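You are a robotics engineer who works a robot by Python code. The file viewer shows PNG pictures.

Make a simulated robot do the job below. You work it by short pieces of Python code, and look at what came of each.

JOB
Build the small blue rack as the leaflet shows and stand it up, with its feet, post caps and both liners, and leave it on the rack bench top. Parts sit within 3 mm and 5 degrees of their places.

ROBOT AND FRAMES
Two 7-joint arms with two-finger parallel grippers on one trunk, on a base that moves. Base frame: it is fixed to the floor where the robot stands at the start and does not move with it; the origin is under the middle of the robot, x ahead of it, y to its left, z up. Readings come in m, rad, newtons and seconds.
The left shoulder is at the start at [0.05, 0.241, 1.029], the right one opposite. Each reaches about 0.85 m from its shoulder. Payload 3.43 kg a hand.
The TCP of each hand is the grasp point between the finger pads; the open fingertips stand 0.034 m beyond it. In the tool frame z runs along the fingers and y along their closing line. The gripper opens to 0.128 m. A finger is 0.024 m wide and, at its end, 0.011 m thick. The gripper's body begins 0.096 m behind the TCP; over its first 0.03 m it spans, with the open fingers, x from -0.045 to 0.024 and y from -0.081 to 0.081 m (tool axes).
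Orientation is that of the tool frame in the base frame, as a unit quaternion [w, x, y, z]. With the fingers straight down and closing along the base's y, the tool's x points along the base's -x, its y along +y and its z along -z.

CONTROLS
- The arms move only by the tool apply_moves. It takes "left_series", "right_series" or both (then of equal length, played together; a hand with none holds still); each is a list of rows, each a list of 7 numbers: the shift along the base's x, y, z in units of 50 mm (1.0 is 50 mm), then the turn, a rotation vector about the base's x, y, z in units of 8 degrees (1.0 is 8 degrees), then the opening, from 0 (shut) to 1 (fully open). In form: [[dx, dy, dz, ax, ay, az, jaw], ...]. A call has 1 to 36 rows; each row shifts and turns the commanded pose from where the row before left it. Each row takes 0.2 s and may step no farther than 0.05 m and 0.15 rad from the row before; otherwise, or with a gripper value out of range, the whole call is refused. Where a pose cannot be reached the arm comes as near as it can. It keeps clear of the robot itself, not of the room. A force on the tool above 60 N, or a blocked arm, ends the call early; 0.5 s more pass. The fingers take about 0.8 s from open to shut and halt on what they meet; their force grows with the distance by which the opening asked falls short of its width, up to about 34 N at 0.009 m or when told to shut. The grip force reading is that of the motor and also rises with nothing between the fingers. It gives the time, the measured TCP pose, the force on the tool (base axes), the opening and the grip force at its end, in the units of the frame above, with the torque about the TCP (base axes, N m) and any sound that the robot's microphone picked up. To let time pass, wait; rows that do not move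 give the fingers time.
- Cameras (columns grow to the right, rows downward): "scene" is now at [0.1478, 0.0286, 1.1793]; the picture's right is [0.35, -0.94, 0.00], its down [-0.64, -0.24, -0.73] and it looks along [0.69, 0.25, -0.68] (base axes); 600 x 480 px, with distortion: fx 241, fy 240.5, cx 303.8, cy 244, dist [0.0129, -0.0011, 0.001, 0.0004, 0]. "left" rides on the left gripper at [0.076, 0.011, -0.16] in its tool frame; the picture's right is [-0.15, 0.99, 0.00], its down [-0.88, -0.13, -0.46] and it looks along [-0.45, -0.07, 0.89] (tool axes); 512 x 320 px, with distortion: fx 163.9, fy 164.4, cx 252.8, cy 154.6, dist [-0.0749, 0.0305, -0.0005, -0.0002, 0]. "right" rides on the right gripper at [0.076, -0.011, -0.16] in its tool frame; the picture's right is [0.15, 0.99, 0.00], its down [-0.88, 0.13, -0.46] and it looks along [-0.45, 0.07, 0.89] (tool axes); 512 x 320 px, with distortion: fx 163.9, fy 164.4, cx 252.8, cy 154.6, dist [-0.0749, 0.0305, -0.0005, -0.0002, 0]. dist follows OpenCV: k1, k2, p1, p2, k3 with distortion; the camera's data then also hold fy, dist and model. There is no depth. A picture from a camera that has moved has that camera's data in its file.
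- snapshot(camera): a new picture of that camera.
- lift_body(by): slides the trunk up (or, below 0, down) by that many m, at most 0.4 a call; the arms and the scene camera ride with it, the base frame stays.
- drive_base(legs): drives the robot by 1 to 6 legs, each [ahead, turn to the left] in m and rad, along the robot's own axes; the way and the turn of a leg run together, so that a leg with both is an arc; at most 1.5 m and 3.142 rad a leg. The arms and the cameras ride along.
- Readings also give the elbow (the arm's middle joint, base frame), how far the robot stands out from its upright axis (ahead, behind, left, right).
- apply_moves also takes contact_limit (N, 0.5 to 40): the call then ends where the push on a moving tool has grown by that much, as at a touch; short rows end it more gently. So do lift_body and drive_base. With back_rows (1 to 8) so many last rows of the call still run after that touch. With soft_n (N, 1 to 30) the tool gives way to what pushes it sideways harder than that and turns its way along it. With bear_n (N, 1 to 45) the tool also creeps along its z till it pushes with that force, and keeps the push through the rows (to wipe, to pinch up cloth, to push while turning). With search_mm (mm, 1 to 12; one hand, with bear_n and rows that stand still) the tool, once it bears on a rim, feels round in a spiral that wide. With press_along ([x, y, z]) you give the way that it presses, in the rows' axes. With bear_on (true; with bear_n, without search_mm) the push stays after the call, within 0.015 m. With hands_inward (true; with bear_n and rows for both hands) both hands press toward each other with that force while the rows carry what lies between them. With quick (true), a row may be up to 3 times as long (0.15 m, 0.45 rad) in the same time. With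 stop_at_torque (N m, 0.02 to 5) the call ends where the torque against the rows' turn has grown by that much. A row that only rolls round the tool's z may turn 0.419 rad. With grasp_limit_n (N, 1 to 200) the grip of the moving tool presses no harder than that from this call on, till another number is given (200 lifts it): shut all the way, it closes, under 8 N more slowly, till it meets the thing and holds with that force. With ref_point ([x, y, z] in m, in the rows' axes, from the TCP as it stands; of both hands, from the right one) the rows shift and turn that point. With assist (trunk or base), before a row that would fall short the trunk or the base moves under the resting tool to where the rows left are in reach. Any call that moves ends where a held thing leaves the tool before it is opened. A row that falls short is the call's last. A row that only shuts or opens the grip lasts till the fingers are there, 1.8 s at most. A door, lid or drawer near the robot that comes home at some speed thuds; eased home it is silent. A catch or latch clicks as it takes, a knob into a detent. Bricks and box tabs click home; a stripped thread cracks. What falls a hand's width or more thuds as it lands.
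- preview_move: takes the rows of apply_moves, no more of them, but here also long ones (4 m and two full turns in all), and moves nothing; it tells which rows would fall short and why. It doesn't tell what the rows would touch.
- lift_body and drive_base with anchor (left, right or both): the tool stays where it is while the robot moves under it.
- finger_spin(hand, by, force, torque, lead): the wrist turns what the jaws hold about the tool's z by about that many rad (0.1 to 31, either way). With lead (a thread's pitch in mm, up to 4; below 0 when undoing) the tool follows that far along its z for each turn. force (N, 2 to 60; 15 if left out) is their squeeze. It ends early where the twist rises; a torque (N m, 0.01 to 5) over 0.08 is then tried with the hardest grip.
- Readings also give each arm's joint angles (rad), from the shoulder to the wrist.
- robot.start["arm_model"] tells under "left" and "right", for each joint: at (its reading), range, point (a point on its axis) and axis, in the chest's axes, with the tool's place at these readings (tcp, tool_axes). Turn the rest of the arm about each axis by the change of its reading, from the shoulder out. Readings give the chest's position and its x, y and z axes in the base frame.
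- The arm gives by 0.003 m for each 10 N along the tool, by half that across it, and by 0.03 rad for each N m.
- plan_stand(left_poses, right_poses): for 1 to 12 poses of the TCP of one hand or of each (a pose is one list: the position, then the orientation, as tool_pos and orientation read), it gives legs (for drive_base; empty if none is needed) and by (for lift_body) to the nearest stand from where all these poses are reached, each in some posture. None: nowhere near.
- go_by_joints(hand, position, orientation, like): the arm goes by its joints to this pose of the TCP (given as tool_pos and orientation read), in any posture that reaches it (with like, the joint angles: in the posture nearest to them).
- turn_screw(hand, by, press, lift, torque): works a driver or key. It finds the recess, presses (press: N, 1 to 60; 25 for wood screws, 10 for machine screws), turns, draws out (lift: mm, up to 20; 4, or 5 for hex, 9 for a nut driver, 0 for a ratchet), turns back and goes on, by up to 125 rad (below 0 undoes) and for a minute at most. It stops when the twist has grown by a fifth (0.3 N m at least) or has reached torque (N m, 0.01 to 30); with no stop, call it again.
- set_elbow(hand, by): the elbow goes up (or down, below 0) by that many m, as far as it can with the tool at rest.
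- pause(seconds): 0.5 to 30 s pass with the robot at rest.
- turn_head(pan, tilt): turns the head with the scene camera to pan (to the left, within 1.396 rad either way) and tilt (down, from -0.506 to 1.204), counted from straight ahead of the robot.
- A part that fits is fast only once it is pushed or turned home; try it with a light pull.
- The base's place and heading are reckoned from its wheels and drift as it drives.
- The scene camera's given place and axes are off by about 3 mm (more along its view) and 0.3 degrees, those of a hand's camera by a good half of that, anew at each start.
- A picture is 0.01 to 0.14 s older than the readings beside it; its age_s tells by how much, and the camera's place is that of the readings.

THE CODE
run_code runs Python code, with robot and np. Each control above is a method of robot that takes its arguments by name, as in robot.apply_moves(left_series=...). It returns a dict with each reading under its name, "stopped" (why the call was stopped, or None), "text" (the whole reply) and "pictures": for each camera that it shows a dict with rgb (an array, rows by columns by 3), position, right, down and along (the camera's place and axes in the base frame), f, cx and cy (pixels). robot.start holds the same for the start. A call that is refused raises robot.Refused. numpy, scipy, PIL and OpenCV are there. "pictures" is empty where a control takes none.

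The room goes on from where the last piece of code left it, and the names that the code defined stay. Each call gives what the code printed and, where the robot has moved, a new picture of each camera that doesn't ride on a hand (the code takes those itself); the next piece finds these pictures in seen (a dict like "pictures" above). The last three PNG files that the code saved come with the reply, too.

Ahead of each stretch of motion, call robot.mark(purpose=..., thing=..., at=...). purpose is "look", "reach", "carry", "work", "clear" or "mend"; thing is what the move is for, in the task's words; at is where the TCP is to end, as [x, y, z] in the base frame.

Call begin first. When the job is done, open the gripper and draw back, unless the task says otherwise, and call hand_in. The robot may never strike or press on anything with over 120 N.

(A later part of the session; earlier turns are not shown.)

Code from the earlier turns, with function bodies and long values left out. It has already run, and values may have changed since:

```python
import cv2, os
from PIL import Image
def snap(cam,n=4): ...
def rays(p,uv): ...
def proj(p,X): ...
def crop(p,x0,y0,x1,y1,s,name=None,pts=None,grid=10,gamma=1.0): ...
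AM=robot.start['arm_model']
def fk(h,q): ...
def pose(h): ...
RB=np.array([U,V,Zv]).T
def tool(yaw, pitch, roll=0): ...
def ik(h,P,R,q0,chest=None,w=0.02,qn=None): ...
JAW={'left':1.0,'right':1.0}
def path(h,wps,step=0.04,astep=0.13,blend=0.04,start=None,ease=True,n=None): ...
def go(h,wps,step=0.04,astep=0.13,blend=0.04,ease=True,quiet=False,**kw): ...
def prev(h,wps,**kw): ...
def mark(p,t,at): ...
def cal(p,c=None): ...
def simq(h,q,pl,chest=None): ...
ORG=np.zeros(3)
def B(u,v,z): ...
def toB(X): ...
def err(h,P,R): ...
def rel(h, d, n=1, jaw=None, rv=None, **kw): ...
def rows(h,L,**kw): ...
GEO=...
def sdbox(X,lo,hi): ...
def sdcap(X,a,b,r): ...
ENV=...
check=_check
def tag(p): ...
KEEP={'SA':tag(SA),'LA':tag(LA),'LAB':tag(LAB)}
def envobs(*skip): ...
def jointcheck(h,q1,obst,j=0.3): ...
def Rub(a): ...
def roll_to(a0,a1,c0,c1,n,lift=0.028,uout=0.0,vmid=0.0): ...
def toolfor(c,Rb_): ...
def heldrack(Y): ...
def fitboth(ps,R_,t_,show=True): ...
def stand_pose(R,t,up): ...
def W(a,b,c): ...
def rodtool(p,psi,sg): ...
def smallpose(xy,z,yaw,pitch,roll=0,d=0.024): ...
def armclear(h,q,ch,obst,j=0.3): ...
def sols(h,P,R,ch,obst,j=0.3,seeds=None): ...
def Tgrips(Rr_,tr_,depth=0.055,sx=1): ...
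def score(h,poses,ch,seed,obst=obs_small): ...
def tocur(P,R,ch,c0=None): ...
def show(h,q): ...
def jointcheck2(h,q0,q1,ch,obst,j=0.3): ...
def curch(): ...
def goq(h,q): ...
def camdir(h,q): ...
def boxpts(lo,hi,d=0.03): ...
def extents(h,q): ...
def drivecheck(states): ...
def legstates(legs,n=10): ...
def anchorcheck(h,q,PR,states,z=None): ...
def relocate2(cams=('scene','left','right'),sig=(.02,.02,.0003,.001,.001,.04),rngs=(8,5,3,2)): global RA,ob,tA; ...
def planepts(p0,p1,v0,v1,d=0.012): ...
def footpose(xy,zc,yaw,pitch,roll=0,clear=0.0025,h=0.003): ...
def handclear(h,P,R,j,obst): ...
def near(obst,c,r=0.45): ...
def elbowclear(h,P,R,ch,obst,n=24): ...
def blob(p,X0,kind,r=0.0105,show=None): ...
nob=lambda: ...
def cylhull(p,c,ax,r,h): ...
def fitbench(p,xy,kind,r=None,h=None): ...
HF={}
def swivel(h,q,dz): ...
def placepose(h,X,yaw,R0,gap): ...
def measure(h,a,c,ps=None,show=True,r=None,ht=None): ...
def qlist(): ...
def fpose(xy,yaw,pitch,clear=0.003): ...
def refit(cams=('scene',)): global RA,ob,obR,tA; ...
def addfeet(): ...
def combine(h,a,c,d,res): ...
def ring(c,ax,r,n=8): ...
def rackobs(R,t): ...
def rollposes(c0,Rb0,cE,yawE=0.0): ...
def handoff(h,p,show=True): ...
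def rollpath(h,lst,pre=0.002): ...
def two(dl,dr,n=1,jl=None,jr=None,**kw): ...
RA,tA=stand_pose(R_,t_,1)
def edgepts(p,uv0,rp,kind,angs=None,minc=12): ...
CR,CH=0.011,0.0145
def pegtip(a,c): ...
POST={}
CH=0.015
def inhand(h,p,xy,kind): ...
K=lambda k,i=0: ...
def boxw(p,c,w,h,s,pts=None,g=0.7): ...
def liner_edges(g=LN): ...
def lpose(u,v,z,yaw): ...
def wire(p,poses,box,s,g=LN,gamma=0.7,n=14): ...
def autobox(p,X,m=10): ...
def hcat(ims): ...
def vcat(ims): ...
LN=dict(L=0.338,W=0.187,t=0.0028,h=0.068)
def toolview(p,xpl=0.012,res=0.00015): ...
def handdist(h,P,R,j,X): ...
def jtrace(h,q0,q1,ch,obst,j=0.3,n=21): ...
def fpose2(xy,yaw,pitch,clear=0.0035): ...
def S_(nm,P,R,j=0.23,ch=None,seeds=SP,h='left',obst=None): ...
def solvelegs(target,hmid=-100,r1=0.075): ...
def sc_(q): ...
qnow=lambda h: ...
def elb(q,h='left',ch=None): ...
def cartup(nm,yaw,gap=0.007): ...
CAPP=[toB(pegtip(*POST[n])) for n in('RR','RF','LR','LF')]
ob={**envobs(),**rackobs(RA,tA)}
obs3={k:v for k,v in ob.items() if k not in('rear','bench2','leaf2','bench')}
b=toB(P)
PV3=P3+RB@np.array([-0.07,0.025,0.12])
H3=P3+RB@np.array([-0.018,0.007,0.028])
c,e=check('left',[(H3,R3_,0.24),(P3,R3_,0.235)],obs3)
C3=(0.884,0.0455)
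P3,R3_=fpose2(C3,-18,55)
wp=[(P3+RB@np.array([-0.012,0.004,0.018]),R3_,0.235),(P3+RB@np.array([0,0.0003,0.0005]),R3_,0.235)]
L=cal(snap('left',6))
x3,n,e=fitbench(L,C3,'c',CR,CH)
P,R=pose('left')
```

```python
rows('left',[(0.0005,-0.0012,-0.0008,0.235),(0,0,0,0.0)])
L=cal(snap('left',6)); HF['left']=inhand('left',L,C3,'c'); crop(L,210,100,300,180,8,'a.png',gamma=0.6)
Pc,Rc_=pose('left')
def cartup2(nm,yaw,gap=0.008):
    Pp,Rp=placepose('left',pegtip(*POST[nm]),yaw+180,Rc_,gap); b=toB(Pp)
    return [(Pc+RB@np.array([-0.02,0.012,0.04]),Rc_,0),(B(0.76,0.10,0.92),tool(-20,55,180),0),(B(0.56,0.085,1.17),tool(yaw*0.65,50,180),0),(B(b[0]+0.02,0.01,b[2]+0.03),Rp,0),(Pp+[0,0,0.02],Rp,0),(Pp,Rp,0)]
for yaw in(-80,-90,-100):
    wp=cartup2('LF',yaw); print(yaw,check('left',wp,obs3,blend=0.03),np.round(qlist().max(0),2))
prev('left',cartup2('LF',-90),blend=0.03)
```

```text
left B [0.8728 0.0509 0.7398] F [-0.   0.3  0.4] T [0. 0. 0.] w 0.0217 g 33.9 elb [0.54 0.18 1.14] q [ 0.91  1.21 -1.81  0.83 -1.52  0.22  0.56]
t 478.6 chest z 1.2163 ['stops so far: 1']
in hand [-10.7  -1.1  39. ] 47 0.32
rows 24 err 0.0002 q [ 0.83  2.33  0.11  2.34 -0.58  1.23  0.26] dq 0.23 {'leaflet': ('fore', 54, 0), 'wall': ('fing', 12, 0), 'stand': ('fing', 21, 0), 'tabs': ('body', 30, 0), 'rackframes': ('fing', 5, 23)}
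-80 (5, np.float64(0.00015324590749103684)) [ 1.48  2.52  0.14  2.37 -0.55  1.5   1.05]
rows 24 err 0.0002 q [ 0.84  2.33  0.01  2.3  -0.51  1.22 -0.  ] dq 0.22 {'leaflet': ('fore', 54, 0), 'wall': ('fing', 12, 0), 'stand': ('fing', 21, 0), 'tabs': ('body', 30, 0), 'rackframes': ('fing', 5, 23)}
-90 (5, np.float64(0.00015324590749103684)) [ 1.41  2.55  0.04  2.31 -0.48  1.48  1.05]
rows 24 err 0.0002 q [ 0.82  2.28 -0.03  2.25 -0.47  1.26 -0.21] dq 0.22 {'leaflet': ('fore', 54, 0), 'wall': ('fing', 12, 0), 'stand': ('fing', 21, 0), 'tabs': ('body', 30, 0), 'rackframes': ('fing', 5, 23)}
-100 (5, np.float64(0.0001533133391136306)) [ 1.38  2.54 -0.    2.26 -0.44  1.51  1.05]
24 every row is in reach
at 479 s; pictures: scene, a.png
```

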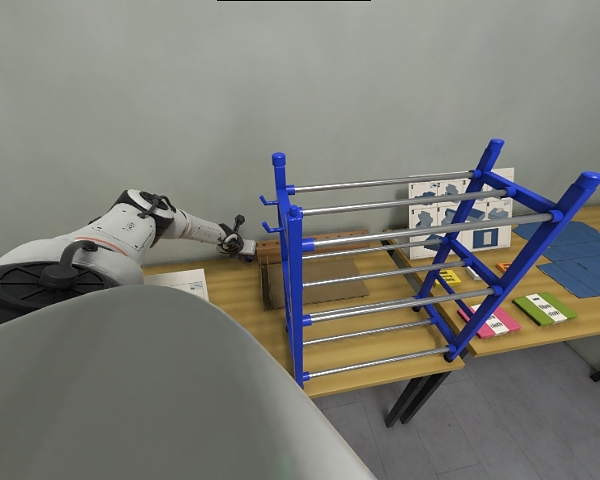

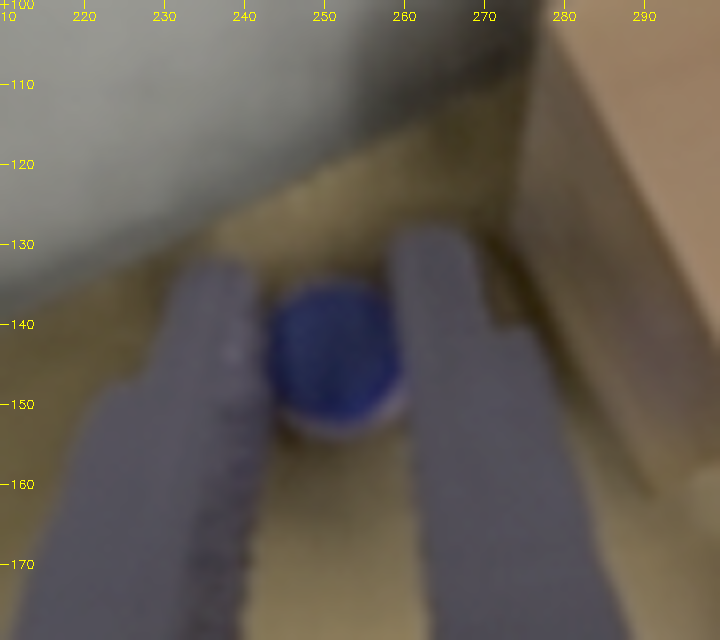

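```python
Pp,Rp=placepose('left',pegtip(*POST['LF']),-90+180,Rc_,0.008); b=toB(Pp)
wp=[(Pc+RB@np.array([-0.02,0.012,0.04]),Rc_,0),(B(0.76,0.10,0.92),tool(-20,55,180),0),(B(0.62,0.06,1.2),tool(-58,52,180),0),(B(0.47,-0.02,b[2]+0.04),Rp,0),(Pp+[0,0,0.022],Rp,0),(Pp,Rp,0)]
c,e=check('left',wp,obs3,blend=0.03); print(np.round(qlist().max(0),2)); pr=prev('left',wp,blend=0.03)
c2,_=check('left',wp[:4],{k:obs3[k] for k in('caps','rackframes','rackrods')},blend=0.03)
if c>=3 and c2>30 and e<0.002 and 'every row' in pr['text']:
    mark('carry','post cap to left-front post',Pp)
    go('left',wp,blend=0.03); print(err('left',Pp,Rp))
    d=measure('left',*POST['LF'],ht=CH,r=CR)
```

```text
rows 24 err 0.0002 q [ 0.81  2.1   0.15  2.3  -0.66  1.35  0.2 ] dq 0.22 {'leaflet': ('fore', 54, 0), 'wall': ('fing', 12, 0), 'stand': ('fing', 21, 0), 'tabs': ('body', 30, 0), 'caps': ('fing', 47, 17), 'rackframes': ('fing', 5, 23)}
[ 1.31  2.3   0.19  2.3  -0.64  1.6   1.05]
24 every row is in reach
rows 21 err 0.0002 q [ 0.91  2.02 -0.01  1.99 -0.75  1.61 -0.05] dq 0.22 {'caps': ('fing', 47, 17), 'rackframes': ('fing', 49, 17)}
left B [ 0.3801 -0.0579  1.2707] F [-0.1  0.3  0.4] T [ 0.04 -0.01  0.  ] w 0.0217 g 34.2 elb [0.42 0.34 1.33] q [ 0.8   2.09  0.16  2.29 -0.67  1.37  0.2 ]
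t 483.9 chest z 1.2125 ['stops so far: 1']
(array([ 1.9,  1. , -2. ]), array([-2.8,  1.1, -1.5]))
fit n [77] rms 0.67 [ 1.2  0.2 -2.5 -3.7  3.   4.5] sd [1.  0.8 2.2 3.2 6.4 4.3]
mouth-peg (mm) [-0.5  2.   8.7] tilt (mrad) [-1.4  0.8] peg shift [ 1.2  0.2 -2.5]
at 484 s; pictures: scene, m.png
```

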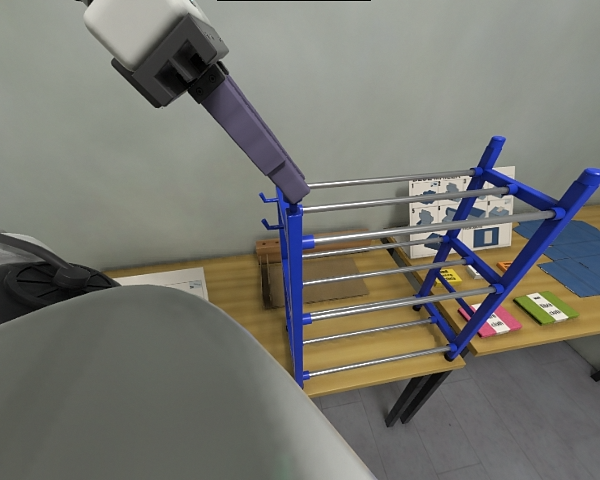

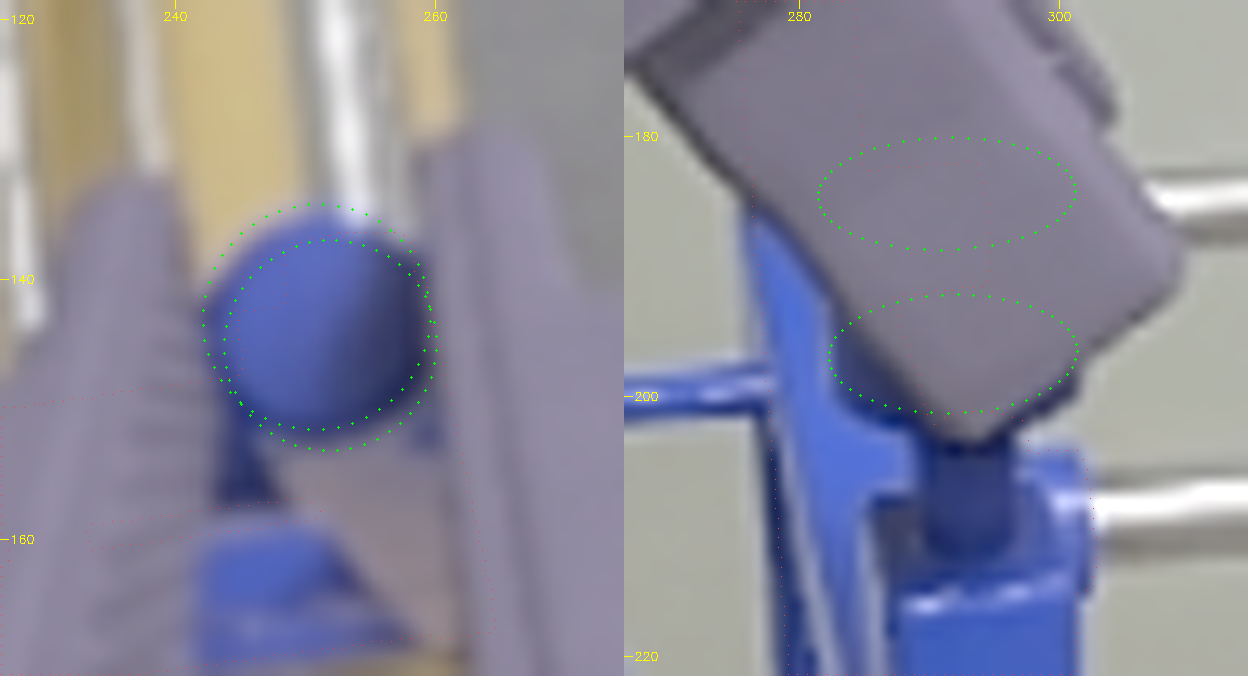

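```python
P,R=pose('left'); mark('work','post cap on left-front post',P+RB@np.array([0,-0.001,-0.017]))
rel('left',(0.001,-0.0005,-0.003),n=2)
r=rows('left',[(0,0,0)]*2,bear_n=12,press_along=[0,0,-1],search_mm=3)
S=cal(snap('scene',4)); crop(S,260,170,330,240,10,'a.png',gamma=0.7)
```

```text
left B [ 0.3799 -0.0596  1.2681] F [-0.8  0.4 -0.5] T [-0.02  0.01  0.01] w 0.0217 g 33.6 elb [0.43 0.34 1.33] q [ 0.81  2.09  0.15  2.3  -0.68  1.36  0.21]
t 484.5 chest z 1.2125 ['stops so far: 1']
STOPPED stopped in row 2 (left hand): it sank and bears again, or is held from two sides; the commanded pose is now the measured one
left B [ 0.379  -0.0581  1.2552] F [-0.7  0.2  0.8] T [0.01 0.03 0.01] w 0.0217 g 34.4 elb [0.43 0.35 1.32] q [ 0.89  2.04  0.08  2.35 -0.72  1.35  0.23]
t 487.0 chest z 1.2123 ['the left tool went since the first touch: [0.0003, 0.0003, -0.0084]', 'heard: snap', 'stops so far: 1']
at 487 s; pictures: scene, a.png
```

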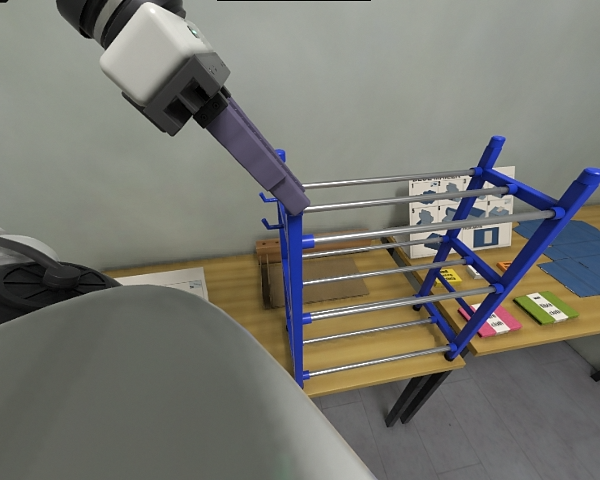

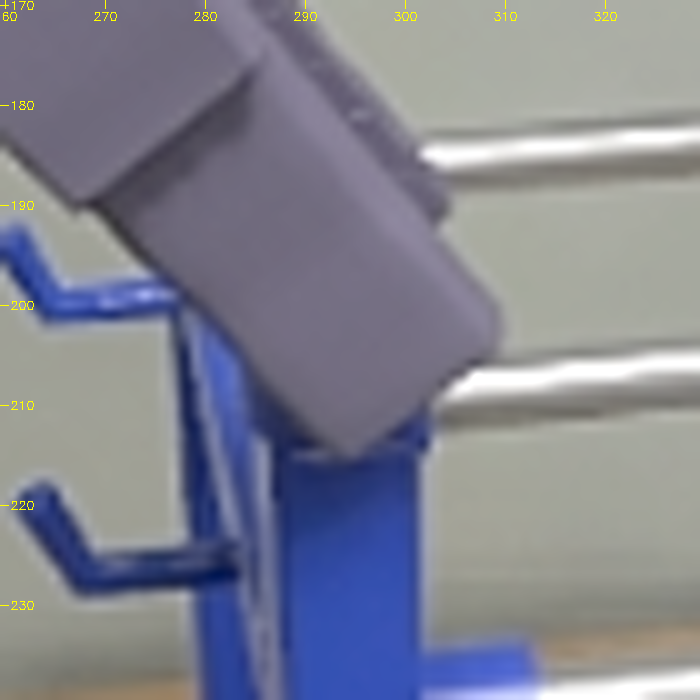

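```python
Rr_=cal(snap('right',5)); cp,cR=curch(); print(np.round(cR.T@(Rr_['position']-cp),3))
c=crop(Rr_,230,0,512,260,5,gamma=0.7,grid=20)
for y,col in((0.0,(255,0,0)),(0.12,(0,255,0)),(-0.12,(255,255,0))):
    for x in(0.10,0.15,0.20):
        for z in np.arange(0.6,1.3,0.05):
            u,v=proj(Rr_,cp+cR@np.array([x,y,z-cp[2]]))[0]; cv2.circle(c,(int((u-230+.5)*5),int((v+.5)*5)),3 if x==0.15 else 2,col,-1)
Image.fromarray(c).save('a.png')
S=cal(snap('scene',3)); print(np.round(cR.T@(S['position']-cp),3))
for uv in((130,286),(200,300),(260,345),(320,410),(375,478)):
    d=cR.T@rays(S,np.array([uv]))[0]; o=cR.T@(S['position']-cp); print(uv,[np.round(o+d*t,3).tolist() for t in(0.08,0.13,0.18)])
```

```text
[ 0.296 -0.333  0.208]
[0.13  0.063 0.152]
(130, 286) [[0.123, 0.125, 0.103], [0.119, 0.164, 0.072], [0.115, 0.204, 0.041]]
(200, 300) [[0.136, 0.117, 0.094], [0.141, 0.151, 0.057], [0.145, 0.185, 0.021]]
(260, 345) [[0.144, 0.099, 0.083], [0.153, 0.122, 0.039], [0.163, 0.145, -0.004]]
(320, 410) [[0.148, 0.077, 0.076], [0.159, 0.085, 0.028], [0.171, 0.094, -0.02]]
(375, 478) [[0.148, 0.059, 0.075], [0.16, 0.057, 0.026], [0.172, 0.054, -0.023]]
at 487 s; pictures: a.png
```

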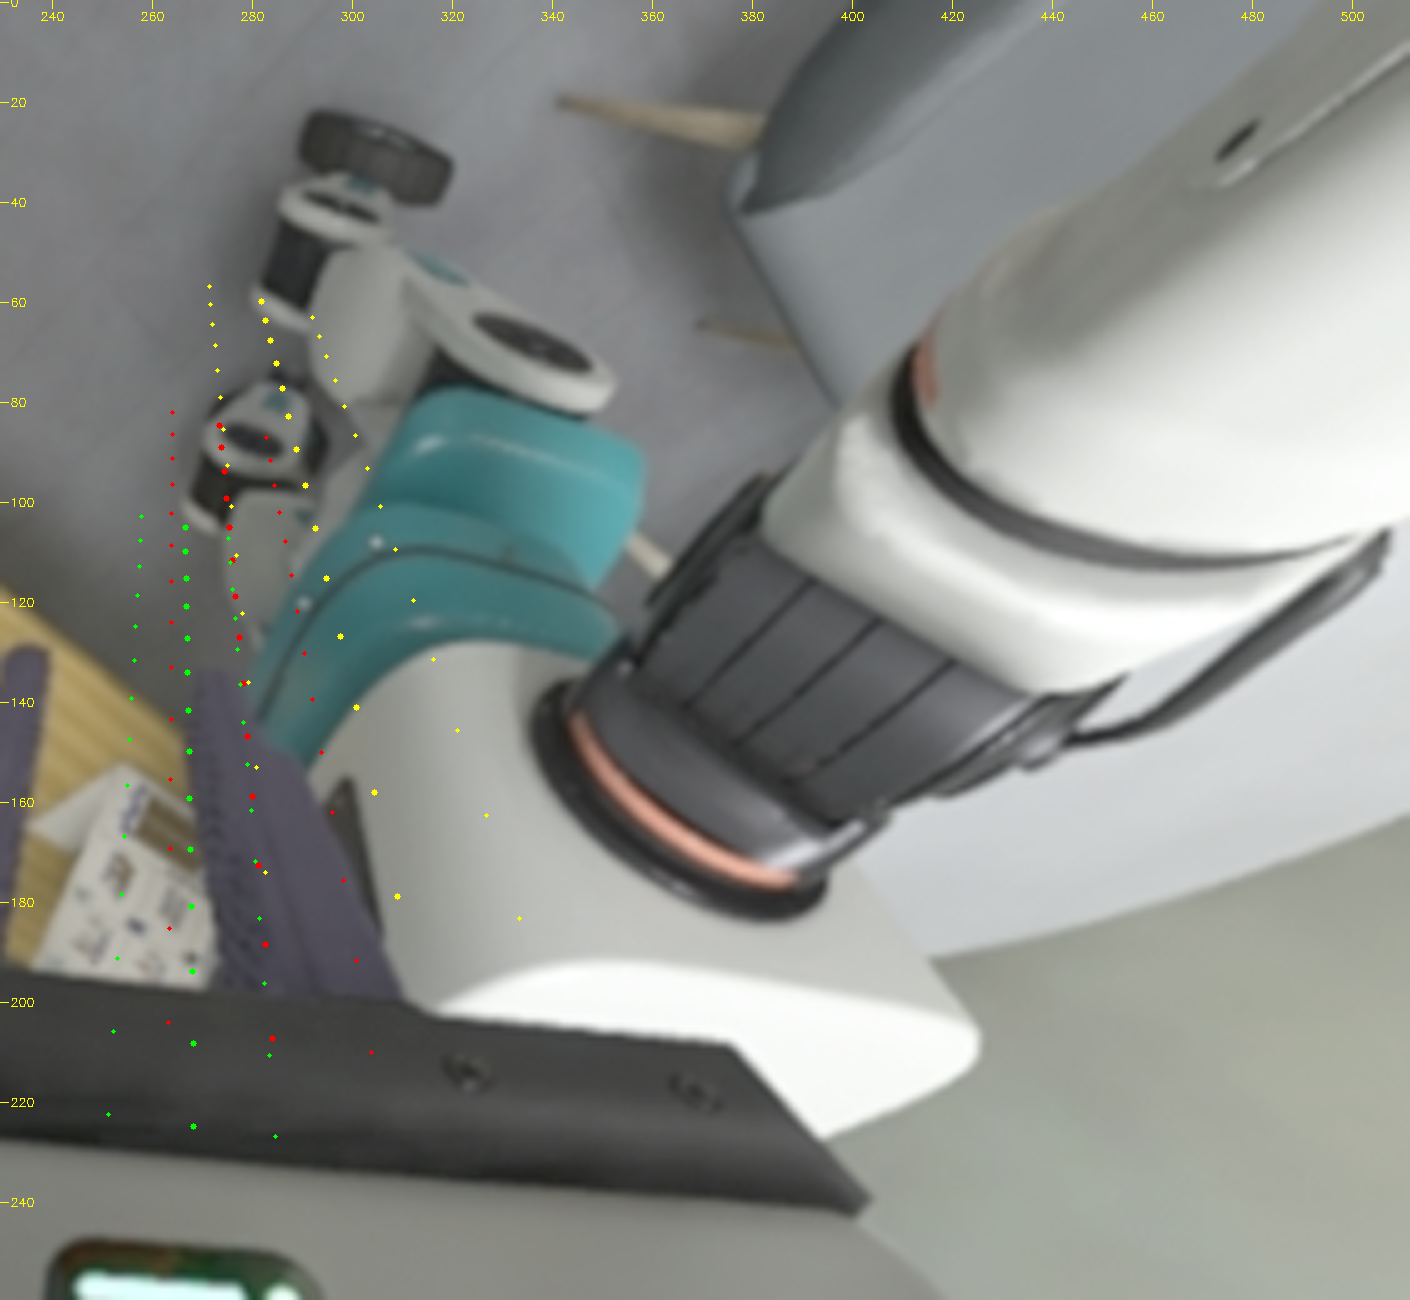

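```python
ENV['caps']=np.array([c+[0.011*np.cos(a),0.011*np.sin(a),z] for c in CAPP for a in np.arange(0,6.28,0.5) for z in(-0.01,0.005)])
ob={**envobs(),**rackobs(RA,tA)}; obs3={k:v for k,v in ob.items() if k not in('rear','bench2','leaf2','bench')}
def lin_sd(Y,g=LN): w=g['W']/2; return np.minimum(sdbox(Y,[-w,-g['L'],0],[w,0,g['t']]),sdbox(Y,[-w,-g['t'],0],[w,0,g['h']]))
LPTS=np.vstack([[(x,y,0.0015) for x in np.linspace(-.0935,.0935,11) for y in np.linspace(-.338,0,18)],[(x,0,z) for x in np.linspace(-.0935,.0935,11) for z in(0.03,0.068)]])
def grip_left(xg=-0.008,depth=0.038): return np.array([xg,-LN['t']/2,LN['h']+0.034-depth]),RB.T@tool(0,90,0)
def grip_right(pitch=25,roll=180,inset=0.028,z=0.042): return np.array([LN['W']/2-inset,-LN['t']/2,z]),RB.T@tool(180,pitch,roll)
def hand_of(Lp,G): return Lp[1]+Lp[0]@G[0],Lp[0]@G[1]
def liner_of(P,R,G): Rl=R@G[1].T; return Rl,P-Rl@G[0]
def selfclear(X,qs,ch):
    Y=(X-ch[0])@ch[1]; d={'body':sdbox(Y,[-0.1,-0.17,-0.8],[0.16,0.17,0.07]).min(),'head':(np.linalg.norm(Y-[0.06,0,0.19],axis=1)-0.13).min()}
    for h,q in qs.items():
        pts=fk(h,q)[2]; d[h[0]+'sh']=(np.linalg.norm(Y-pts[1],axis=1)-0.085).min(); d[h[0]+'up']=sdcap(Y,pts[1],pts[3],0.06).min(); d[h[0]+'el']=(np.linalg.norm(Y-pts[3],axis=1)-0.07).min(); d[h[0]+'fo']=sdcap(Y,pts[3],pts[5],0.048).min()
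    return d
def linclear(Lp,qs,ch,obst):
    d=selfclear(LPTS@Lp[0].T+Lp[1],qs,ch)
    for nm,(Xb,rad) in obst.items(): d[nm]=lin_sd((Xb@RB.T+ORG-Lp[1])@Lp[0]).min()-rad
    return d
def headclear(h,q,ch):
    p,r,pts=fk(h,q); hc=np.array([[0.06,0,0.19]]); d=min(handdist(h,p,r,0.2,hc).values()); d=min(d,sdcap(hc,pts[3],pts[5],0.048).min())-0.13
    X=np.array([(0.16,y,z) for y in np.linspace(-.17,.17,9) for z in np.linspace(-0.6,0.07,18)]+[(x,sg*0.17,z) for sg in(-1,1) for x in(0.05,0.1) for z in np.linspace(-0.6,-0.15,12)])
    return min(d,min(handdist(h,p,r,0.2,X).values()),sdcap(X,pts[3],pts[5],0.048).min())
def marg(h,q): rg=np.array(AM[h]['range']); return np.minimum(q-rg[:,0],rg[:,1]-q).min()
GL=grip_left(); chS=curch(); obl={k:ob[k] for k in('wall','caps','rackframes','rackrods')}
out=[]
for u in(0.46,0.50,0.54):
  for v in(-0.20,-0.24,-0.28):
    for yaw in(150,165,180):
        Lp=lpose(u,v,1.251,yaw); qL,e1,e2,_=ik('left',*hand_of(Lp,GL),np.array([2.6,0.4,-2.1,1.1,-0.8,1.85,1.2]),chS,w=0.01)
        if e1>0.002 or e2>0.01: continue
        qR,e1,e2,_=ik('right',*hand_of(Lp,grip_right()),np.array([2.0,1.0,-1.4,1.8,-0.6,1.2,-0.3]),chS,w=0.01)
        d=linclear(Lp,{'left':qL,'right':qR},chS,obl); d.pop('caps'); d.pop('rackframes'); k=min(d,key=d.get)
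        print(u,v,yaw,k,round(d[k]*1000),'mL %.2f'%marg('left',qL),np.round(qL,2),'| R %.3f %.2f head %d'%(e1,marg('right',qR),headclear('right',qR,chS)*1000),np.round(qR,2))
```

```text
0.46 -0.2 150 rackrods 78 mL 0.09 [ 2.6   0.58 -2.14  1.25 -0.82  1.92  1.06] | R 0.000 0.22 head -22 [ 2.37 -0.18 -1.49  1.71 -1.96  1.3   1.63]
0.46 -0.2 165 lup 57 mL 0.11 [ 2.63  0.57 -2.19  1.26 -0.79  1.9   1.31] | R 0.000 0.41 head -9 [ 2.11  0.01 -1.37  1.85 -2.09  1.19  1.35]
0.46 -0.2 180 lup 5 mL 0.13 [ 2.67  0.56 -2.25  1.27 -0.76  1.88  1.55] | R 0.000 0.56 head 35 [ 1.97  0.16 -1.34  1.86 -1.97  0.94  0.98]
0.46 -0.24 150 rackrods 78 mL 0.09 [ 2.52  0.47 -2.13  1.08 -0.82  1.92  1.02] | R 0.000 0.30 head 0 [ 2.27 -0.1  -1.49  1.73 -2.03  1.3   1.55]
0.46 -0.24 165 lup 65 mL 0.11 [ 2.54  0.46 -2.18  1.09 -0.79  1.9   1.26] | R 0.000 0.49 head 17 [ 2.05  0.09 -1.38  1.84 -2.09  1.14  1.25]
0.46 -0.24 180 lup 7 mL 0.13 [ 2.57  0.45 -2.23  1.1  -0.76  1.88  1.51] | R 0.000 0.64 head 69 [ 1.97  0.24 -1.38  1.82 -1.9   0.86  0.86]
0.46 -0.28 150 rackrods 78 mL 0.07 [ 2.42  0.33 -2.12  0.86 -0.83  1.94  0.95] | R 0.000 0.38 head 20 [ 2.18 -0.02 -1.48  1.73 -2.08  1.28  1.47]
0.46 -0.28 165 lup 72 mL 0.08 [ 2.44  0.33 -2.16  0.87 -0.8   1.93  1.2 ] | R 0.000 0.56 head 47 [ 2.    0.16 -1.38  1.81 -2.08  1.09  1.15]
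0.46 -0.28 180 lup 11 mL 0.10 [ 2.46  0.33 -2.21  0.89 -0.77  1.91  1.45] | R 0.000 0.70 head 104 [ 1.98  0.3  -1.44  1.76 -1.79  0.77  0.73]
0.5 -0.2 150 rackrods 78 mL 0.06 [ 2.56  0.59 -2.16  1.14 -0.87  1.95  0.94] | R 0.000 0.13 head -7 [ 2.38 -0.28 -1.54  1.53 -1.94  1.21  1.58]
0.5 -0.2 165 lup 78 mL 0.08 [ 2.59  0.58 -2.21  1.14 -0.85  1.93  1.19] | R 0.000 0.31 head 22 [ 2.12 -0.09 -1.42  1.68 -2.08  1.12  1.31]
0.5 -0.2 180 lup 30 mL 0.10 [ 2.62  0.57 -2.26  1.15 -0.82  1.91  1.43] | R 0.000 0.47 head 61 [ 1.99  0.06 -1.39  1.7  -1.95  0.87  0.94]
0.5 -0.24 150 rackrods 78 mL 0.06 [ 2.47  0.47 -2.16  0.95 -0.87  1.95  0.89] | R 0.000 0.20 head 20 [ 2.28 -0.2  -1.54  1.55 -2.01  1.21  1.51]
0.5 -0.24 165 rackrods 78 mL 0.07 [ 2.49  0.46 -2.2   0.96 -0.84  1.93  1.14] | R 0.000 0.39 head 46 [ 2.06 -0.01 -1.42  1.68 -2.09  1.07  1.22]
0.5 -0.24 180 lup 33 mL 0.09 [ 2.51  0.46 -2.24  0.97 -0.81  1.92  1.39] | R 0.000 0.53 head 91 [ 1.99  0.13 -1.43  1.66 -1.87  0.79  0.82]
0.5 -0.28 150 rackrods 78 mL 0.03 [ 2.37  0.31 -2.15  0.69 -0.88  1.98  0.8 ] | R 0.000 0.28 head 47 [ 2.2  -0.13 -1.54  1.56 -2.06  1.19  1.43]
0.5 -0.28 165 rackrods 78 mL 0.04 [ 2.38  0.32 -2.18  0.7  -0.85  1.97  1.06] | R 0.000 0.46 head 73 [ 2.02  0.06 -1.43  1.65 -2.07  1.02  1.12]
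0.5 -0.28 180 lup 36 mL 0.05 [ 2.4   0.32 -2.22  0.72 -0.82  1.96  1.32] | R 0.000 0.59 head 124 [ 2.01  0.19 -1.5   1.6  -1.75  0.7   0.69]
0.54 -0.2 150 rackrods 78 mL 0.04 [ 2.51  0.58 -2.19  0.99 -0.92  1.97  0.8 ] | R 0.000 0.02 head -3 [ 2.42 -0.39 -1.62  1.34 -1.87  1.11  1.52]
0.54 -0.2 165 rackrods 78 mL 0.05 [ 2.53  0.57 -2.23  0.99 -0.9   1.96  1.06] | R 0.000 0.22 head 47 [ 2.14 -0.18 -1.48  1.5  -2.05  1.02  1.26]
0.54 -0.2 180 lup 54 mL 0.06 [ 2.56  0.57 -2.27  1.   -0.87  1.94  1.31] | R 0.000 0.36 head 90 [ 2.03 -0.04 -1.46  1.52 -1.89  0.78  0.88]
0.54 -0.24 150 rackrods 78 mL 0.02 [ 2.41  0.44 -2.18  0.77 -0.92  1.98  0.74] | R 0.000 0.09 head 25 [ 2.32 -0.31 -1.61  1.36 -1.95  1.11  1.46]
0.54 -0.24 165 rackrods 78 mL 0.03 [ 2.43  0.44 -2.22  0.78 -0.89  1.97  1.  ] | R 0.000 0.29 head 73 [ 2.09 -0.12 -1.48  1.5  -2.05  0.99  1.18]
0.54 -0.24 180 lup 57 mL 0.05 [ 2.45  0.44 -2.25  0.79 -0.87  1.96  1.25] | R 0.000 0.42 head 116 [ 2.04  0.02 -1.51  1.48 -1.79  0.7   0.77]
0.54 -0.28 150 rackrods 78 mL 0.00 [ 2.32  0.2  -2.52  0.39 -0.63  2.01  0.55] | R 0.000 0.16 head 53 [ 2.24 -0.24 -1.61  1.36 -2.    1.09  1.39]
0.54 -0.28 165 rackrods 78 mL 0.00 [ 2.33  0.22 -2.45  0.42 -0.69  2.01  0.83] | R 0.000 0.35 head 98 [ 2.05 -0.05 -1.49  1.47 -2.03  0.93  1.08]
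0.54 -0.28 180 lup 65 mL 0.00 [ 2.33  0.24 -2.38  0.45 -0.75  2.01  1.11] | R 0.000 0.47 head 137 [ 2.09  0.06 -1.62  1.42 -1.61  0.59  0.62]
at 487 s; pictures: none, as the robot has not moved
```

```python
ZT={'bottom':0.991-GEO['d1']+0.006,'middle':0.991+0.006}
UC=0.462; VC=-0.2812; VT=VC-LN['L']/2
def lw(G,L,j=0): return [hand_of(lpose(*x),G)+(j,) for x in L]
def simcarry(h,wps,G,q0,start,qother,obst,ch=None,skip=0,**kw):
    ch=ch or curch(); pl=path(h,wps,start=start,**kw); o=simq(h,q0,pl,ch); best={}; oh='left' if h=='right' else 'right'
    for i,((P,R,j),x) in enumerate(zip(pl,o)):
        d={} if G is None or i<skip else linclear(liner_of(P,R,G),{h:x[0],oh:qother},ch,obst)
        d['HEAD']=headclear(h,x[0],ch); a=armclear(h,x[0],ch,obst,j); d['arm:'+a[1]+':'+a[2]]=a[0]/1000
        for k,v in d.items(): best[k]=min(best.get(k,(9999,)),(round(v*1000),i))
    Q=np.array([x[0] for x in o]); print(h,'rows',len(pl),'err %.4f'%max(x[1] for x in o),'marg %.2f'%min(marg(h,q) for q in Q),'dq %.2f'%abs(np.diff(np.vstack([q0,Q]),axis=0)).max(),'q',np.round(Q[-1],2),'elb',np.round(o[-1][2][3],2),{k:v for k,v in best.items() if v[0]<70})
    simcarry.Q=Q; simcarry.best=best; simcarry.err=max(x[1] for x in o); return Q[-1],pl[-1][:2]
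obsA={k:v for k,v in ob.items() if k not in('tabs','bench')}
LU0=(0.7225,-0.023,0.703,0); HO=(0.48,-0.255,1.251,168); GR=grip_right()
P,R=pose('left'); b=toB(P); JAW['left']=0.28; Pg,Rg=hand_of(lpose(*LU0),GL)
wpL=[(P+[0,0,0.022],R,0.28),(B(0.46,0.02,b[2]+0.035),tool(-105,60,180),0.28),(B(0.64,0.08,1.15),tool(-145,80,180),0.2),(Pg+RB@np.array([-0.01,0.03,0.16]),Rg,0.1),(Pg+[0,0,0.05],Rg,0.1),(Pg,Rg,0.1)]
q1,p1=simcarry('left',wpL,None,qnow('left'),(P,R),qnow('right'),obsA); JAW['left']=0
wpC=lw(GL,[(0.7225,-0.023,0.79,0),(0.70,0.02,0.95,0),(0.69,0.03,1.2,0),(0.68,0.02,1.256,0),(0.52,-0.10,1.256,25),(0.49,-0.18,1.256,95),HO])
q2,p2=simcarry('left',wpC,GL,q1,p1,qnow('right'),obsA,skip=1); print(np.round(simcarry.Q[::4],2))
Ph,Rh=hand_of(lpose(*HO),GR); qRh=ik('right',Ph,Rh,np.array([2.03,0.1,-1.4,1.73,-2.05,1.05,1.15]),chS,w=0.01)[0]; print(np.round(qRh,2),elb(qRh,'right'))
JAW['right']=0
for tier in ZT:
    z=ZT[tier]; wpR=lw(GR,[(0.46,-0.36,1.255,176),(0.36,-0.47,1.255,180),(0.258,-0.47,1.25,180),(0.258,-0.465,z+0.03,180),(0.32,VT,z+0.02,180),(UC,VT,z+0.015,180)])
    q3,p3=simcarry('right',wpR,GR,qRh,(Ph,Rh),q1,obsA,blend=0.02); print(np.round(simcarry.Q[::4],2))
JAW['right']=0.28
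```

```text
left rows 22 err 0.0001 marg 0.00 dq 0.23 q [ 0.7   1.2  -1.05  1.16 -1.72  1.18 -2.2 ] elb [0.54 0.19 1.12] {'arm:caps:fing': (8, 0), 'arm:rackframes:fing': (45, 5), 'arm:rackframes:cam': (64, 20)}
left rows 41 err 0.0193 marg 0.00 dq 1.08 q [-0.81  2.56  1.37  1.11 -1.09  2.01  1.4 ] elb [0.48 0.03 1.4 ] {'arm:rackframes:cam': (64, 0), 'lup': (34, 40), 'wall': (62, 26), 'stand': (26, 1), 'caps': (19, 40), 'rackrods': (47, 12), 'rackframes': (18, 39), 'arm:caps:fing': (59, 20), 'arm:rackframes:fing': (53, 18)}
[[ 0.72  1.23 -1.04  1.2  -1.71  1.21 -2.18]
 [ 0.86  1.47 -0.95  1.49 -1.63  1.48 -2.11]
 [ 1.08  1.53 -0.74  1.55 -1.6   1.92 -2.11]
 [-0.08  2.04  0.35  1.27 -1.18  1.93 -2.23]
 [-0.11  2.33  0.37  1.2  -0.89  1.97 -2.  ]
 [-0.13  2.54  0.42  1.4  -0.63  1.82 -1.36]
 [-0.27  2.54  0.59  1.34 -0.67  1.84 -0.76]
 [-0.43  2.55  0.8   1.25 -0.76  1.89 -0.17]
 [-0.59  2.56  1.04  1.16 -0.88  1.96  0.4 ]
 [-0.74  2.56  1.26  1.11 -1.01  2.01  0.96]
 [-0.81  2.56  1.37  1.11 -1.09  2.01  1.4 ]]
[ 2.02  0.1  -1.4   1.76 -2.06  1.03  1.14] [-0.03 -0.37  1.35]
right rows 28 err 0.0002 marg 0.54 dq 0.21 q [ 0.88  0.23 -1.31  0.99 -1.18  0.29 -1.1 ] elb [-0.09 -0.36  1.02] {'body': (60, 20), 'lup': (68, 0), 'caps': (20, 0), 'rackrods': (15, 27), 'rackframes': (19, 0), 'HEAD': (64, 0), 'arm:caps:fing': (58, 6), 'arm:rackframes:fing': (13, 27)}
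[[ 2.    0.15 -1.4   1.75 -2.03  0.99  1.07]
 [ 1.86  0.47 -1.35  1.64 -1.62  0.8   0.36]
 [ 1.74  0.81 -1.21  1.69 -1.28  0.9  -0.1 ]
 [ 1.5   1.06 -1.24  1.94 -1.3   0.72 -0.22]
 [ 1.19  1.07 -1.37  1.94 -1.39  0.41 -0.45]
 [ 0.75  0.91 -1.24  1.68 -1.12  0.3  -1.07]
 [ 0.84  0.53 -1.37  1.33 -1.2   0.22 -1.02]]
right rows 22 err 0.0001 marg 0.53 dq 0.21 q [ 1.36  0.43 -1.45  1.47 -1.75  0.45 -0.01] elb [-0.12 -0.43  1.15] {'body': (61, 13), 'lup': (68, 0), 'caps': (20, 0), 'rackrods': (15, 21), 'rackframes': (19, 0), 'HEAD': (64, 0), 'arm:caps:fing': (58, 6), 'arm:rackframes:fing': (13, 21)}
[[ 2.    0.15 -1.4   1.75 -2.03  0.99  1.07]
 [ 1.86  0.47 -1.35  1.64 -1.62  0.8   0.36]
 [ 1.74  0.82 -1.21  1.7  -1.28  0.9  -0.1 ]
 [ 1.5   1.06 -1.24  1.95 -1.3   0.71 -0.22]
 [ 1.31  0.96 -1.41  1.93 -1.57  0.44 -0.17]
 [ 1.36  0.49 -1.45  1.54 -1.77  0.45  0.01]]
at 487 s; pictures: none, as the robot has not moved
```

```python
for sd in([1.3,1.25,-1.9,1.19,-1.4,1.0,-2.2],[1.6,1.2,-2.3,1.19,-1.25,0.92,-2.2]):
    qg=ik('left',Pg,Rg,np.array(sd),chS,w=0.03)[0]; print('start',np.round(qg,2),elb(qg))
    for vv,uu in((0.02,0.69),(-0.023,0.70),(-0.05,0.70)):
        wpC=lw(GL,[(0.7225,-0.023,0.79,0),(uu+0.01,vv,0.95,0),(uu,vv,1.2,0),(uu-0.02,vv,1.256,0),(0.52,-0.12,1.256,25),(0.49,-0.19,1.256,95),HO])
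        q2,p2=simcarry('left',wpC,GL,qg,(Pg,Rg),qnow('right'),obsA,skip=1)
print(np.round(simcarry.Q[::3],2))
```

```text
start [ 1.28  1.22 -1.91  1.16 -1.4   0.97 -2.2 ] [0.55 0.17 1.17]
left rows 41 err 0.0404 marg 0.00 dq 0.75 q [ 2.61  0.3  -2.56  0.95 -0.53  1.82  1.09] elb [0.4  0.02 1.46] {'arm:rackframes:cam': (64, 0), 'wall': (62, 26), 'stand': (26, 1), 'caps': (19, 40), 'rackrods': (47, 12), 'rackframes': (18, 39), 'arm:caps:fing': (54, 17), 'arm:rackframes:fing': (53, 18)}
left rows 40 err 0.0130 marg 0.00 dq 0.31 q [ 2.61  0.3  -2.56  0.95 -0.53  1.81  1.09] elb [0.4  0.02 1.46] {'arm:rackframes:cam': (52, 7), 'wall': (62, 25), 'stand': (26, 1), 'caps': (19, 39), 'rackrods': (58, 12), 'rackframes': (18, 38), 'arm:caps:cam': (51, 8), 'arm:caps:fing': (55, 17)}
left rows 40 err 0.0002 marg 0.00 dq 0.30 q [ 2.61  0.3  -2.56  0.95 -0.53  1.82  1.09] elb [0.4  0.02 1.46] {'arm:rackframes:cam': (42, 7), 'wall': (62, 25), 'stand': (26, 1), 'caps': (19, 39), 'rackrods': (57, 12), 'rackframes': (18, 38), 'arm:caps:cam': (41, 8), 'arm:caps:fing': (56, 17)}
start [ 1.52  1.16 -2.3   1.16 -1.22  0.87 -2.23] [0.56 0.15 1.19]
left rows 41 err 0.0402 marg 0.00 dq 0.32 q [ 2.61  0.3  -2.56  0.95 -0.53  1.82  1.09] elb [0.4  0.02 1.46] {'arm:rackframes:cam': (64, 0), 'wall': (62, 26), 'stand': (26, 1), 'caps': (19, 40), 'rackrods': (47, 12), 'rackframes': (18, 39), 'arm:caps:fing': (56, 19), 'arm:rackframes:fing': (53, 18)}
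left rows 40 err 0.0323 marg 0.01 dq 0.28 q [ 2.61  0.3  -2.56  0.95 -0.53  1.82  1.09] elb [0.4  0.02 1.46] {'arm:rackframes:cam': (52, 7), 'wall': (62, 25), 'stand': (26, 1), 'caps': (19, 39), 'rackrods': (58, 12), 'rackframes': (18, 38), 'arm:caps:cam': (51, 8), 'arm:caps:fing': (55, 17)}
left rows 40 err 0.0173 marg 0.00 dq 0.22 q [ 2.61  0.3  -2.56  0.95 -0.53  1.81  1.09] elb [0.4  0.02 1.46] {'arm:rackframes:cam': (42, 7), 'wall': (62, 25), 'stand': (26, 1), 'caps': (19, 39), 'rackrods': (57, 12), 'rackframes': (18, 38), 'arm:caps:cam': (41, 8), 'arm:caps:fing': (56, 17)}
[[ 1.58  1.2  -2.31  1.2  -1.26  0.91 -2.21]
 [ 1.91  1.34 -2.28  1.38 -1.42  1.22 -2.12]
 [ 2.15  1.34 -2.19  1.43 -1.44  1.54 -2.06]
 [ 2.33  1.26 -2.1   1.33 -1.41  1.82 -2.07]
 [ 2.58  1.02 -2.27  1.07 -1.25  1.97 -2.18]
 [ 2.77  0.85 -2.46  1.08 -1.04  1.98 -2.01]
 [ 2.88  0.7  -2.53  1.32 -0.77  1.9  -1.45]
 [ 2.87  0.6  -2.55  1.33 -0.68  1.84 -1.05]
 [ 2.82  0.54 -2.55  1.27 -0.64  1.82 -0.67]
 [ 2.78  0.47 -2.55  1.21 -0.6   1.81 -0.29]
 [ 2.73  0.42 -2.55  1.15 -0.58  1.8   0.08]
 [ 2.69  0.38 -2.55  1.08 -0.56  1.8   0.45]
 [ 2.64  0.33 -2.55  1.01 -0.55  1.81  0.82]
 [ 2.61  0.3  -2.56  0.95 -0.53  1.81  1.09]]
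at 487 s; pictures: none, as the robot has not moved
```

```python
P,R=pose('left'); b=toB(P); JAW['left']=0.28
for w1 in([(P+[0,0,0.04],R,0.28)],[(P+[0,0,0.022],R,0.28),(B(0.45,0.01,b[2]+0.035),tool(-100,58,180),0.28)],[(P+[0,0,0.022],R,0.28),(B(0.47,0.02,b[2]+0.035),tool(-105,60,180),0.28),(B(0.60,0.07,1.22),tool(-125,70,180),0.2)]):
    qa,pa=simcarry('left',w1,None,qnow('left'),(P,R),qnow('right'),obsA)
    for dz,dv in((0.08,0),(0.16,0.01),(0.25,0.02)):
        for sd in([1.5,1.35,-1.9,1.38,-1.42,1.22,-2.12],[1.9,1.35,-2.28,1.38,-1.42,1.22,-2.12]):
            qp=ik('left',Pg+RB@np.array([0,dv,dz]),Rg,np.array(sd),chS,w=0.03)[0]; print('   ',dz,np.round(qp,2),elb(qp),jtrace('left',qa,qp,chS,obs3,j=0.28,n=31)[:3])
JAW['left']=0
```

```text
left rows 3 err 0.0000 marg 0.19 dq 0.07 q [ 0.77  2.11  0.22  2.22 -0.63  1.39  0.18] elb [0.42 0.34 1.34] {'arm:caps:fing': (7, 0)}
    0.08 [ 1.49  1.34 -1.91  1.32 -1.48  1.17 -2.14] [0.55 0.2  1.2 ] ((-17, 'rackframes', 'fing', np.float64(0.37)), np.float64(0.116), np.float64(0.0))
    0.08 [ 1.78  1.3  -2.3   1.32 -1.37  1.08 -2.16] [0.55 0.19 1.22] ((-19, 'rackframes', 'fing', np.float64(0.37)), np.float64(0.108), np.float64(0.0))
    0.16 [ 1.65  1.44 -1.81  1.42 -1.53  1.4  -2.13] [0.54 0.23 1.21] ((-13, 'rackframes', 'fing', np.float64(0.37)), np.float64(0.095), np.float64(0.0))
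    0.16 [ 2.    1.41 -2.23  1.42 -1.47  1.35 -2.14] [0.54 0.22 1.23] ((-13, 'rackframes', 'fing', np.float64(0.4)), np.float64(0.088), np.float64(0.0))
    0.25 [ 1.8   1.47 -1.69  1.44 -1.56  1.68 -2.14] [0.54 0.24 1.22] ((-6, 'rackframes', 'fing', np.float64(0.4)), np.float64(0.076), np.float64(0.0))
    0.25 [ 2.17  1.46 -2.11  1.44 -1.51  1.63 -2.15] [0.54 0.24 1.23] ((-8, 'rackframes', 'fing', np.float64(0.4)), np.float64(0.07), np.float64(0.0))
left rows 5 err 0.0000 marg 0.21 dq 0.14 q [ 1.12  1.91 -0.14  2.02 -0.72  1.78 -0.13] elb [0.46 0.34 1.27] {'arm:caps:fing': (8, 0), 'arm:rackframes:fing': (69, 4)}
    0.08 [ 1.49  1.34 -1.91  1.32 -1.48  1.17 -2.14] [0.55 0.2  1.2 ] ((-16, 'rackframes', 'fing', np.float64(0.33)), np.float64(0.095), np.float64(0.0))
    0.08 [ 1.78  1.3  -2.3   1.32 -1.37  1.08 -2.16] [0.55 0.19 1.22] ((-14, 'rackframes', 'fing', np.float64(0.33)), np.float64(0.101), np.float64(0.0))
    0.16 [ 1.65  1.44 -1.81  1.42 -1.53  1.4  -2.13] [0.54 0.23 1.21] ((-2, 'rackframes', 'fing', np.float64(0.23)), np.float64(0.069), np.float64(0.0))
    0.16 [ 2.    1.41 -2.23  1.42 -1.47  1.35 -2.14] [0.54 0.22 1.23] ((-7, 'rackframes', 'fing', np.float64(0.27)), np.float64(0.072), np.float64(0.0))
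    0.25 [ 1.8   1.47 -1.69  1.44 -1.56  1.68 -2.14] [0.54 0.24 1.22] ((12, 'caps', 'fing', np.float64(0.23)), np.float64(0.045), np.float64(0.0))
    0.25 [ 2.17  1.46 -2.11  1.44 -1.51  1.63 -2.15] [0.54 0.24 1.23] ((9, 'rackframes', 'fing', np.float64(0.27)), np.float64(0.046), np.float64(0.0))
left rows 10 err 0.0001 marg 0.00 dq 0.22 q [ 0.92  1.86 -0.37  1.57 -1.    2.01 -1.1 ] elb [0.48 0.32 1.28] {'arm:caps:fing': (8, 0), 'arm:rackframes:fing': (61, 5)}
    0.08 [ 1.49  1.34 -1.91  1.32 -1.48  1.17 -2.14] [0.55 0.2  1.2 ] ((42, 'tabs', 'fing', np.float64(1.0)), np.float64(0.025), np.float64(0.0))
    0.08 [ 1.78  1.3  -2.3   1.32 -1.37  1.08 -2.16] [0.55 0.19 1.22] ((42, 'tabs', 'fing', np.float64(1.0)), np.float64(0.038), np.float64(0.0))
    0.16 [ 1.65  1.44 -1.81  1.42 -1.53  1.4  -2.13] [0.54 0.23 1.21] ((67, 'rackframes', 'cam', np.float64(0.87)), np.float64(0.009), np.float64(0.0))
    0.16 [ 2.    1.41 -2.23  1.42 -1.47  1.35 -2.14] [0.54 0.22 1.23] ((61, 'rackframes', 'cam', np.float64(0.8)), np.float64(0.023), np.float64(0.0))
    0.25 [ 1.8   1.47 -1.69  1.44 -1.56  1.68 -2.14] [0.54 0.24 1.22] ((74, 'rackframes', 'cam', np.float64(0.9)), np.float64(0.01), np.float64(0.0))
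    0.25 [ 2.17  1.46 -2.11  1.44 -1.51  1.63 -2.15] [0.54 0.24 1.23] ((70, 'rackframes', 'cam', np.float64(0.8)), np.float64(0.02), np.float64(0.0))
at 487 s; pictures: none, as the robot has not moved
```

```python
P,R=pose('left'); b=toB(P); JAW['left']=0.28
w1=[(P+[0,0,0.022],R,0.28),(B(0.46,0.02,b[2]+0.035),tool(-100,56,180),0.28),(B(0.585,0.08,1.25),tool(-118,58,180),0.1)]
qa,pa=simcarry('left',w1,None,qnow('left'),(P,R),qnow('right'),obsA); JAW['left']=0
qP=ik('left',Pg+[0,0,0.075],Rg,np.array([1.65,1.32,-2.12,1.32,-1.42,1.12,-2.15]),chS,w=0.03)[0]; a=jtrace('left',qa,qP,chS,obs3,j=0.1,n=31); print(np.round(qP,2),a[:3])
if a[0][0]>30 and simcarry.err<0.002:
    mark('clear','post cap on left-front post',w1[1][0])
    rows('left',[(0,0,0,0.24),(0,0,0,0.28)])
    mark('reach','upper liner by its tab',Pg)
    go('left',w1)
    a=jtrace('left',qnow('left'),qP,curch(),obs3,j=0.1,n=31); print(a[:3])
    if a[0][0]>30:
        goq('left',qP); print(err('left',Pg+[0,0,0.075],Rg))
        L=cal(snap('left',6)); S=cal(snap('scene',6)); LU=lpose(*LU0); LL=lpose(0.7225,0.002,0.700,0)
        Image.fromarray(wire(L,[LU,LL],(60,0,380,220),4.5,g=LN)).save('a.png'); Image.fromarray(wire(S,[LU,LL],(235,215,385,325),9,g=LN)).save('b.png')
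```

```text
left rows 9 err 0.0001 marg 0.03 dq 0.20 q [ 1.16  1.91 -0.53  1.53 -0.84  1.98 -0.98] elb [0.46 0.34 1.27] {'arm:caps:fing': (8, 0), 'arm:rackframes:fing': (65, 3)}
[ 1.64  1.32 -2.12  1.31 -1.42  1.11 -2.15] ((37, 'tabs', 'fing', np.float64(1.0)), np.float64(0.043), np.float64(0.0))
left B [ 0.3791 -0.0582  1.2547] F [0.2 0.6 0.7] T [-0.03  0.01 -0.01] w 0.0355 g 0.1 elb [0.43 0.35 1.32] q [ 0.89  2.04  0.08  2.35 -0.72  1.35  0.23]
t 488.2 chest z 1.2125 ['stops so far: 1']
left B [0.5873 0.0801 1.2478] F [0.7 0.9 0. ] T [ 0.04 -0.02 -0.02] w 0.0183 g 0.0 elb [0.44 0.35 1.3 ] q [ 0.99  2.03 -0.52  1.53 -0.74  1.88 -1.09]
t 490.7 chest z 1.2124 ['stops so far: 1']
((37, 'tabs', 'fing', np.float64(1.0)), np.float64(0.022), np.float64(0.0))
left B [ 0.7166 -0.0238  0.8422] F [ 0.2  0.2 -0.3] T [ 0.01  0.03 -0.02] w 0.0124 g 0.2 elb [0.55 0.19 1.2 ] q [ 1.53  1.32 -1.98  1.31 -1.46  1.13 -2.15]
t 493.8 chest z 1.215 ['stops so far: 1']
(array([2.1, 0.6, 0.2]), array([-2. ,  0.3,  0.3]))
at 494 s; pictures: scene, a.png, b.png
```

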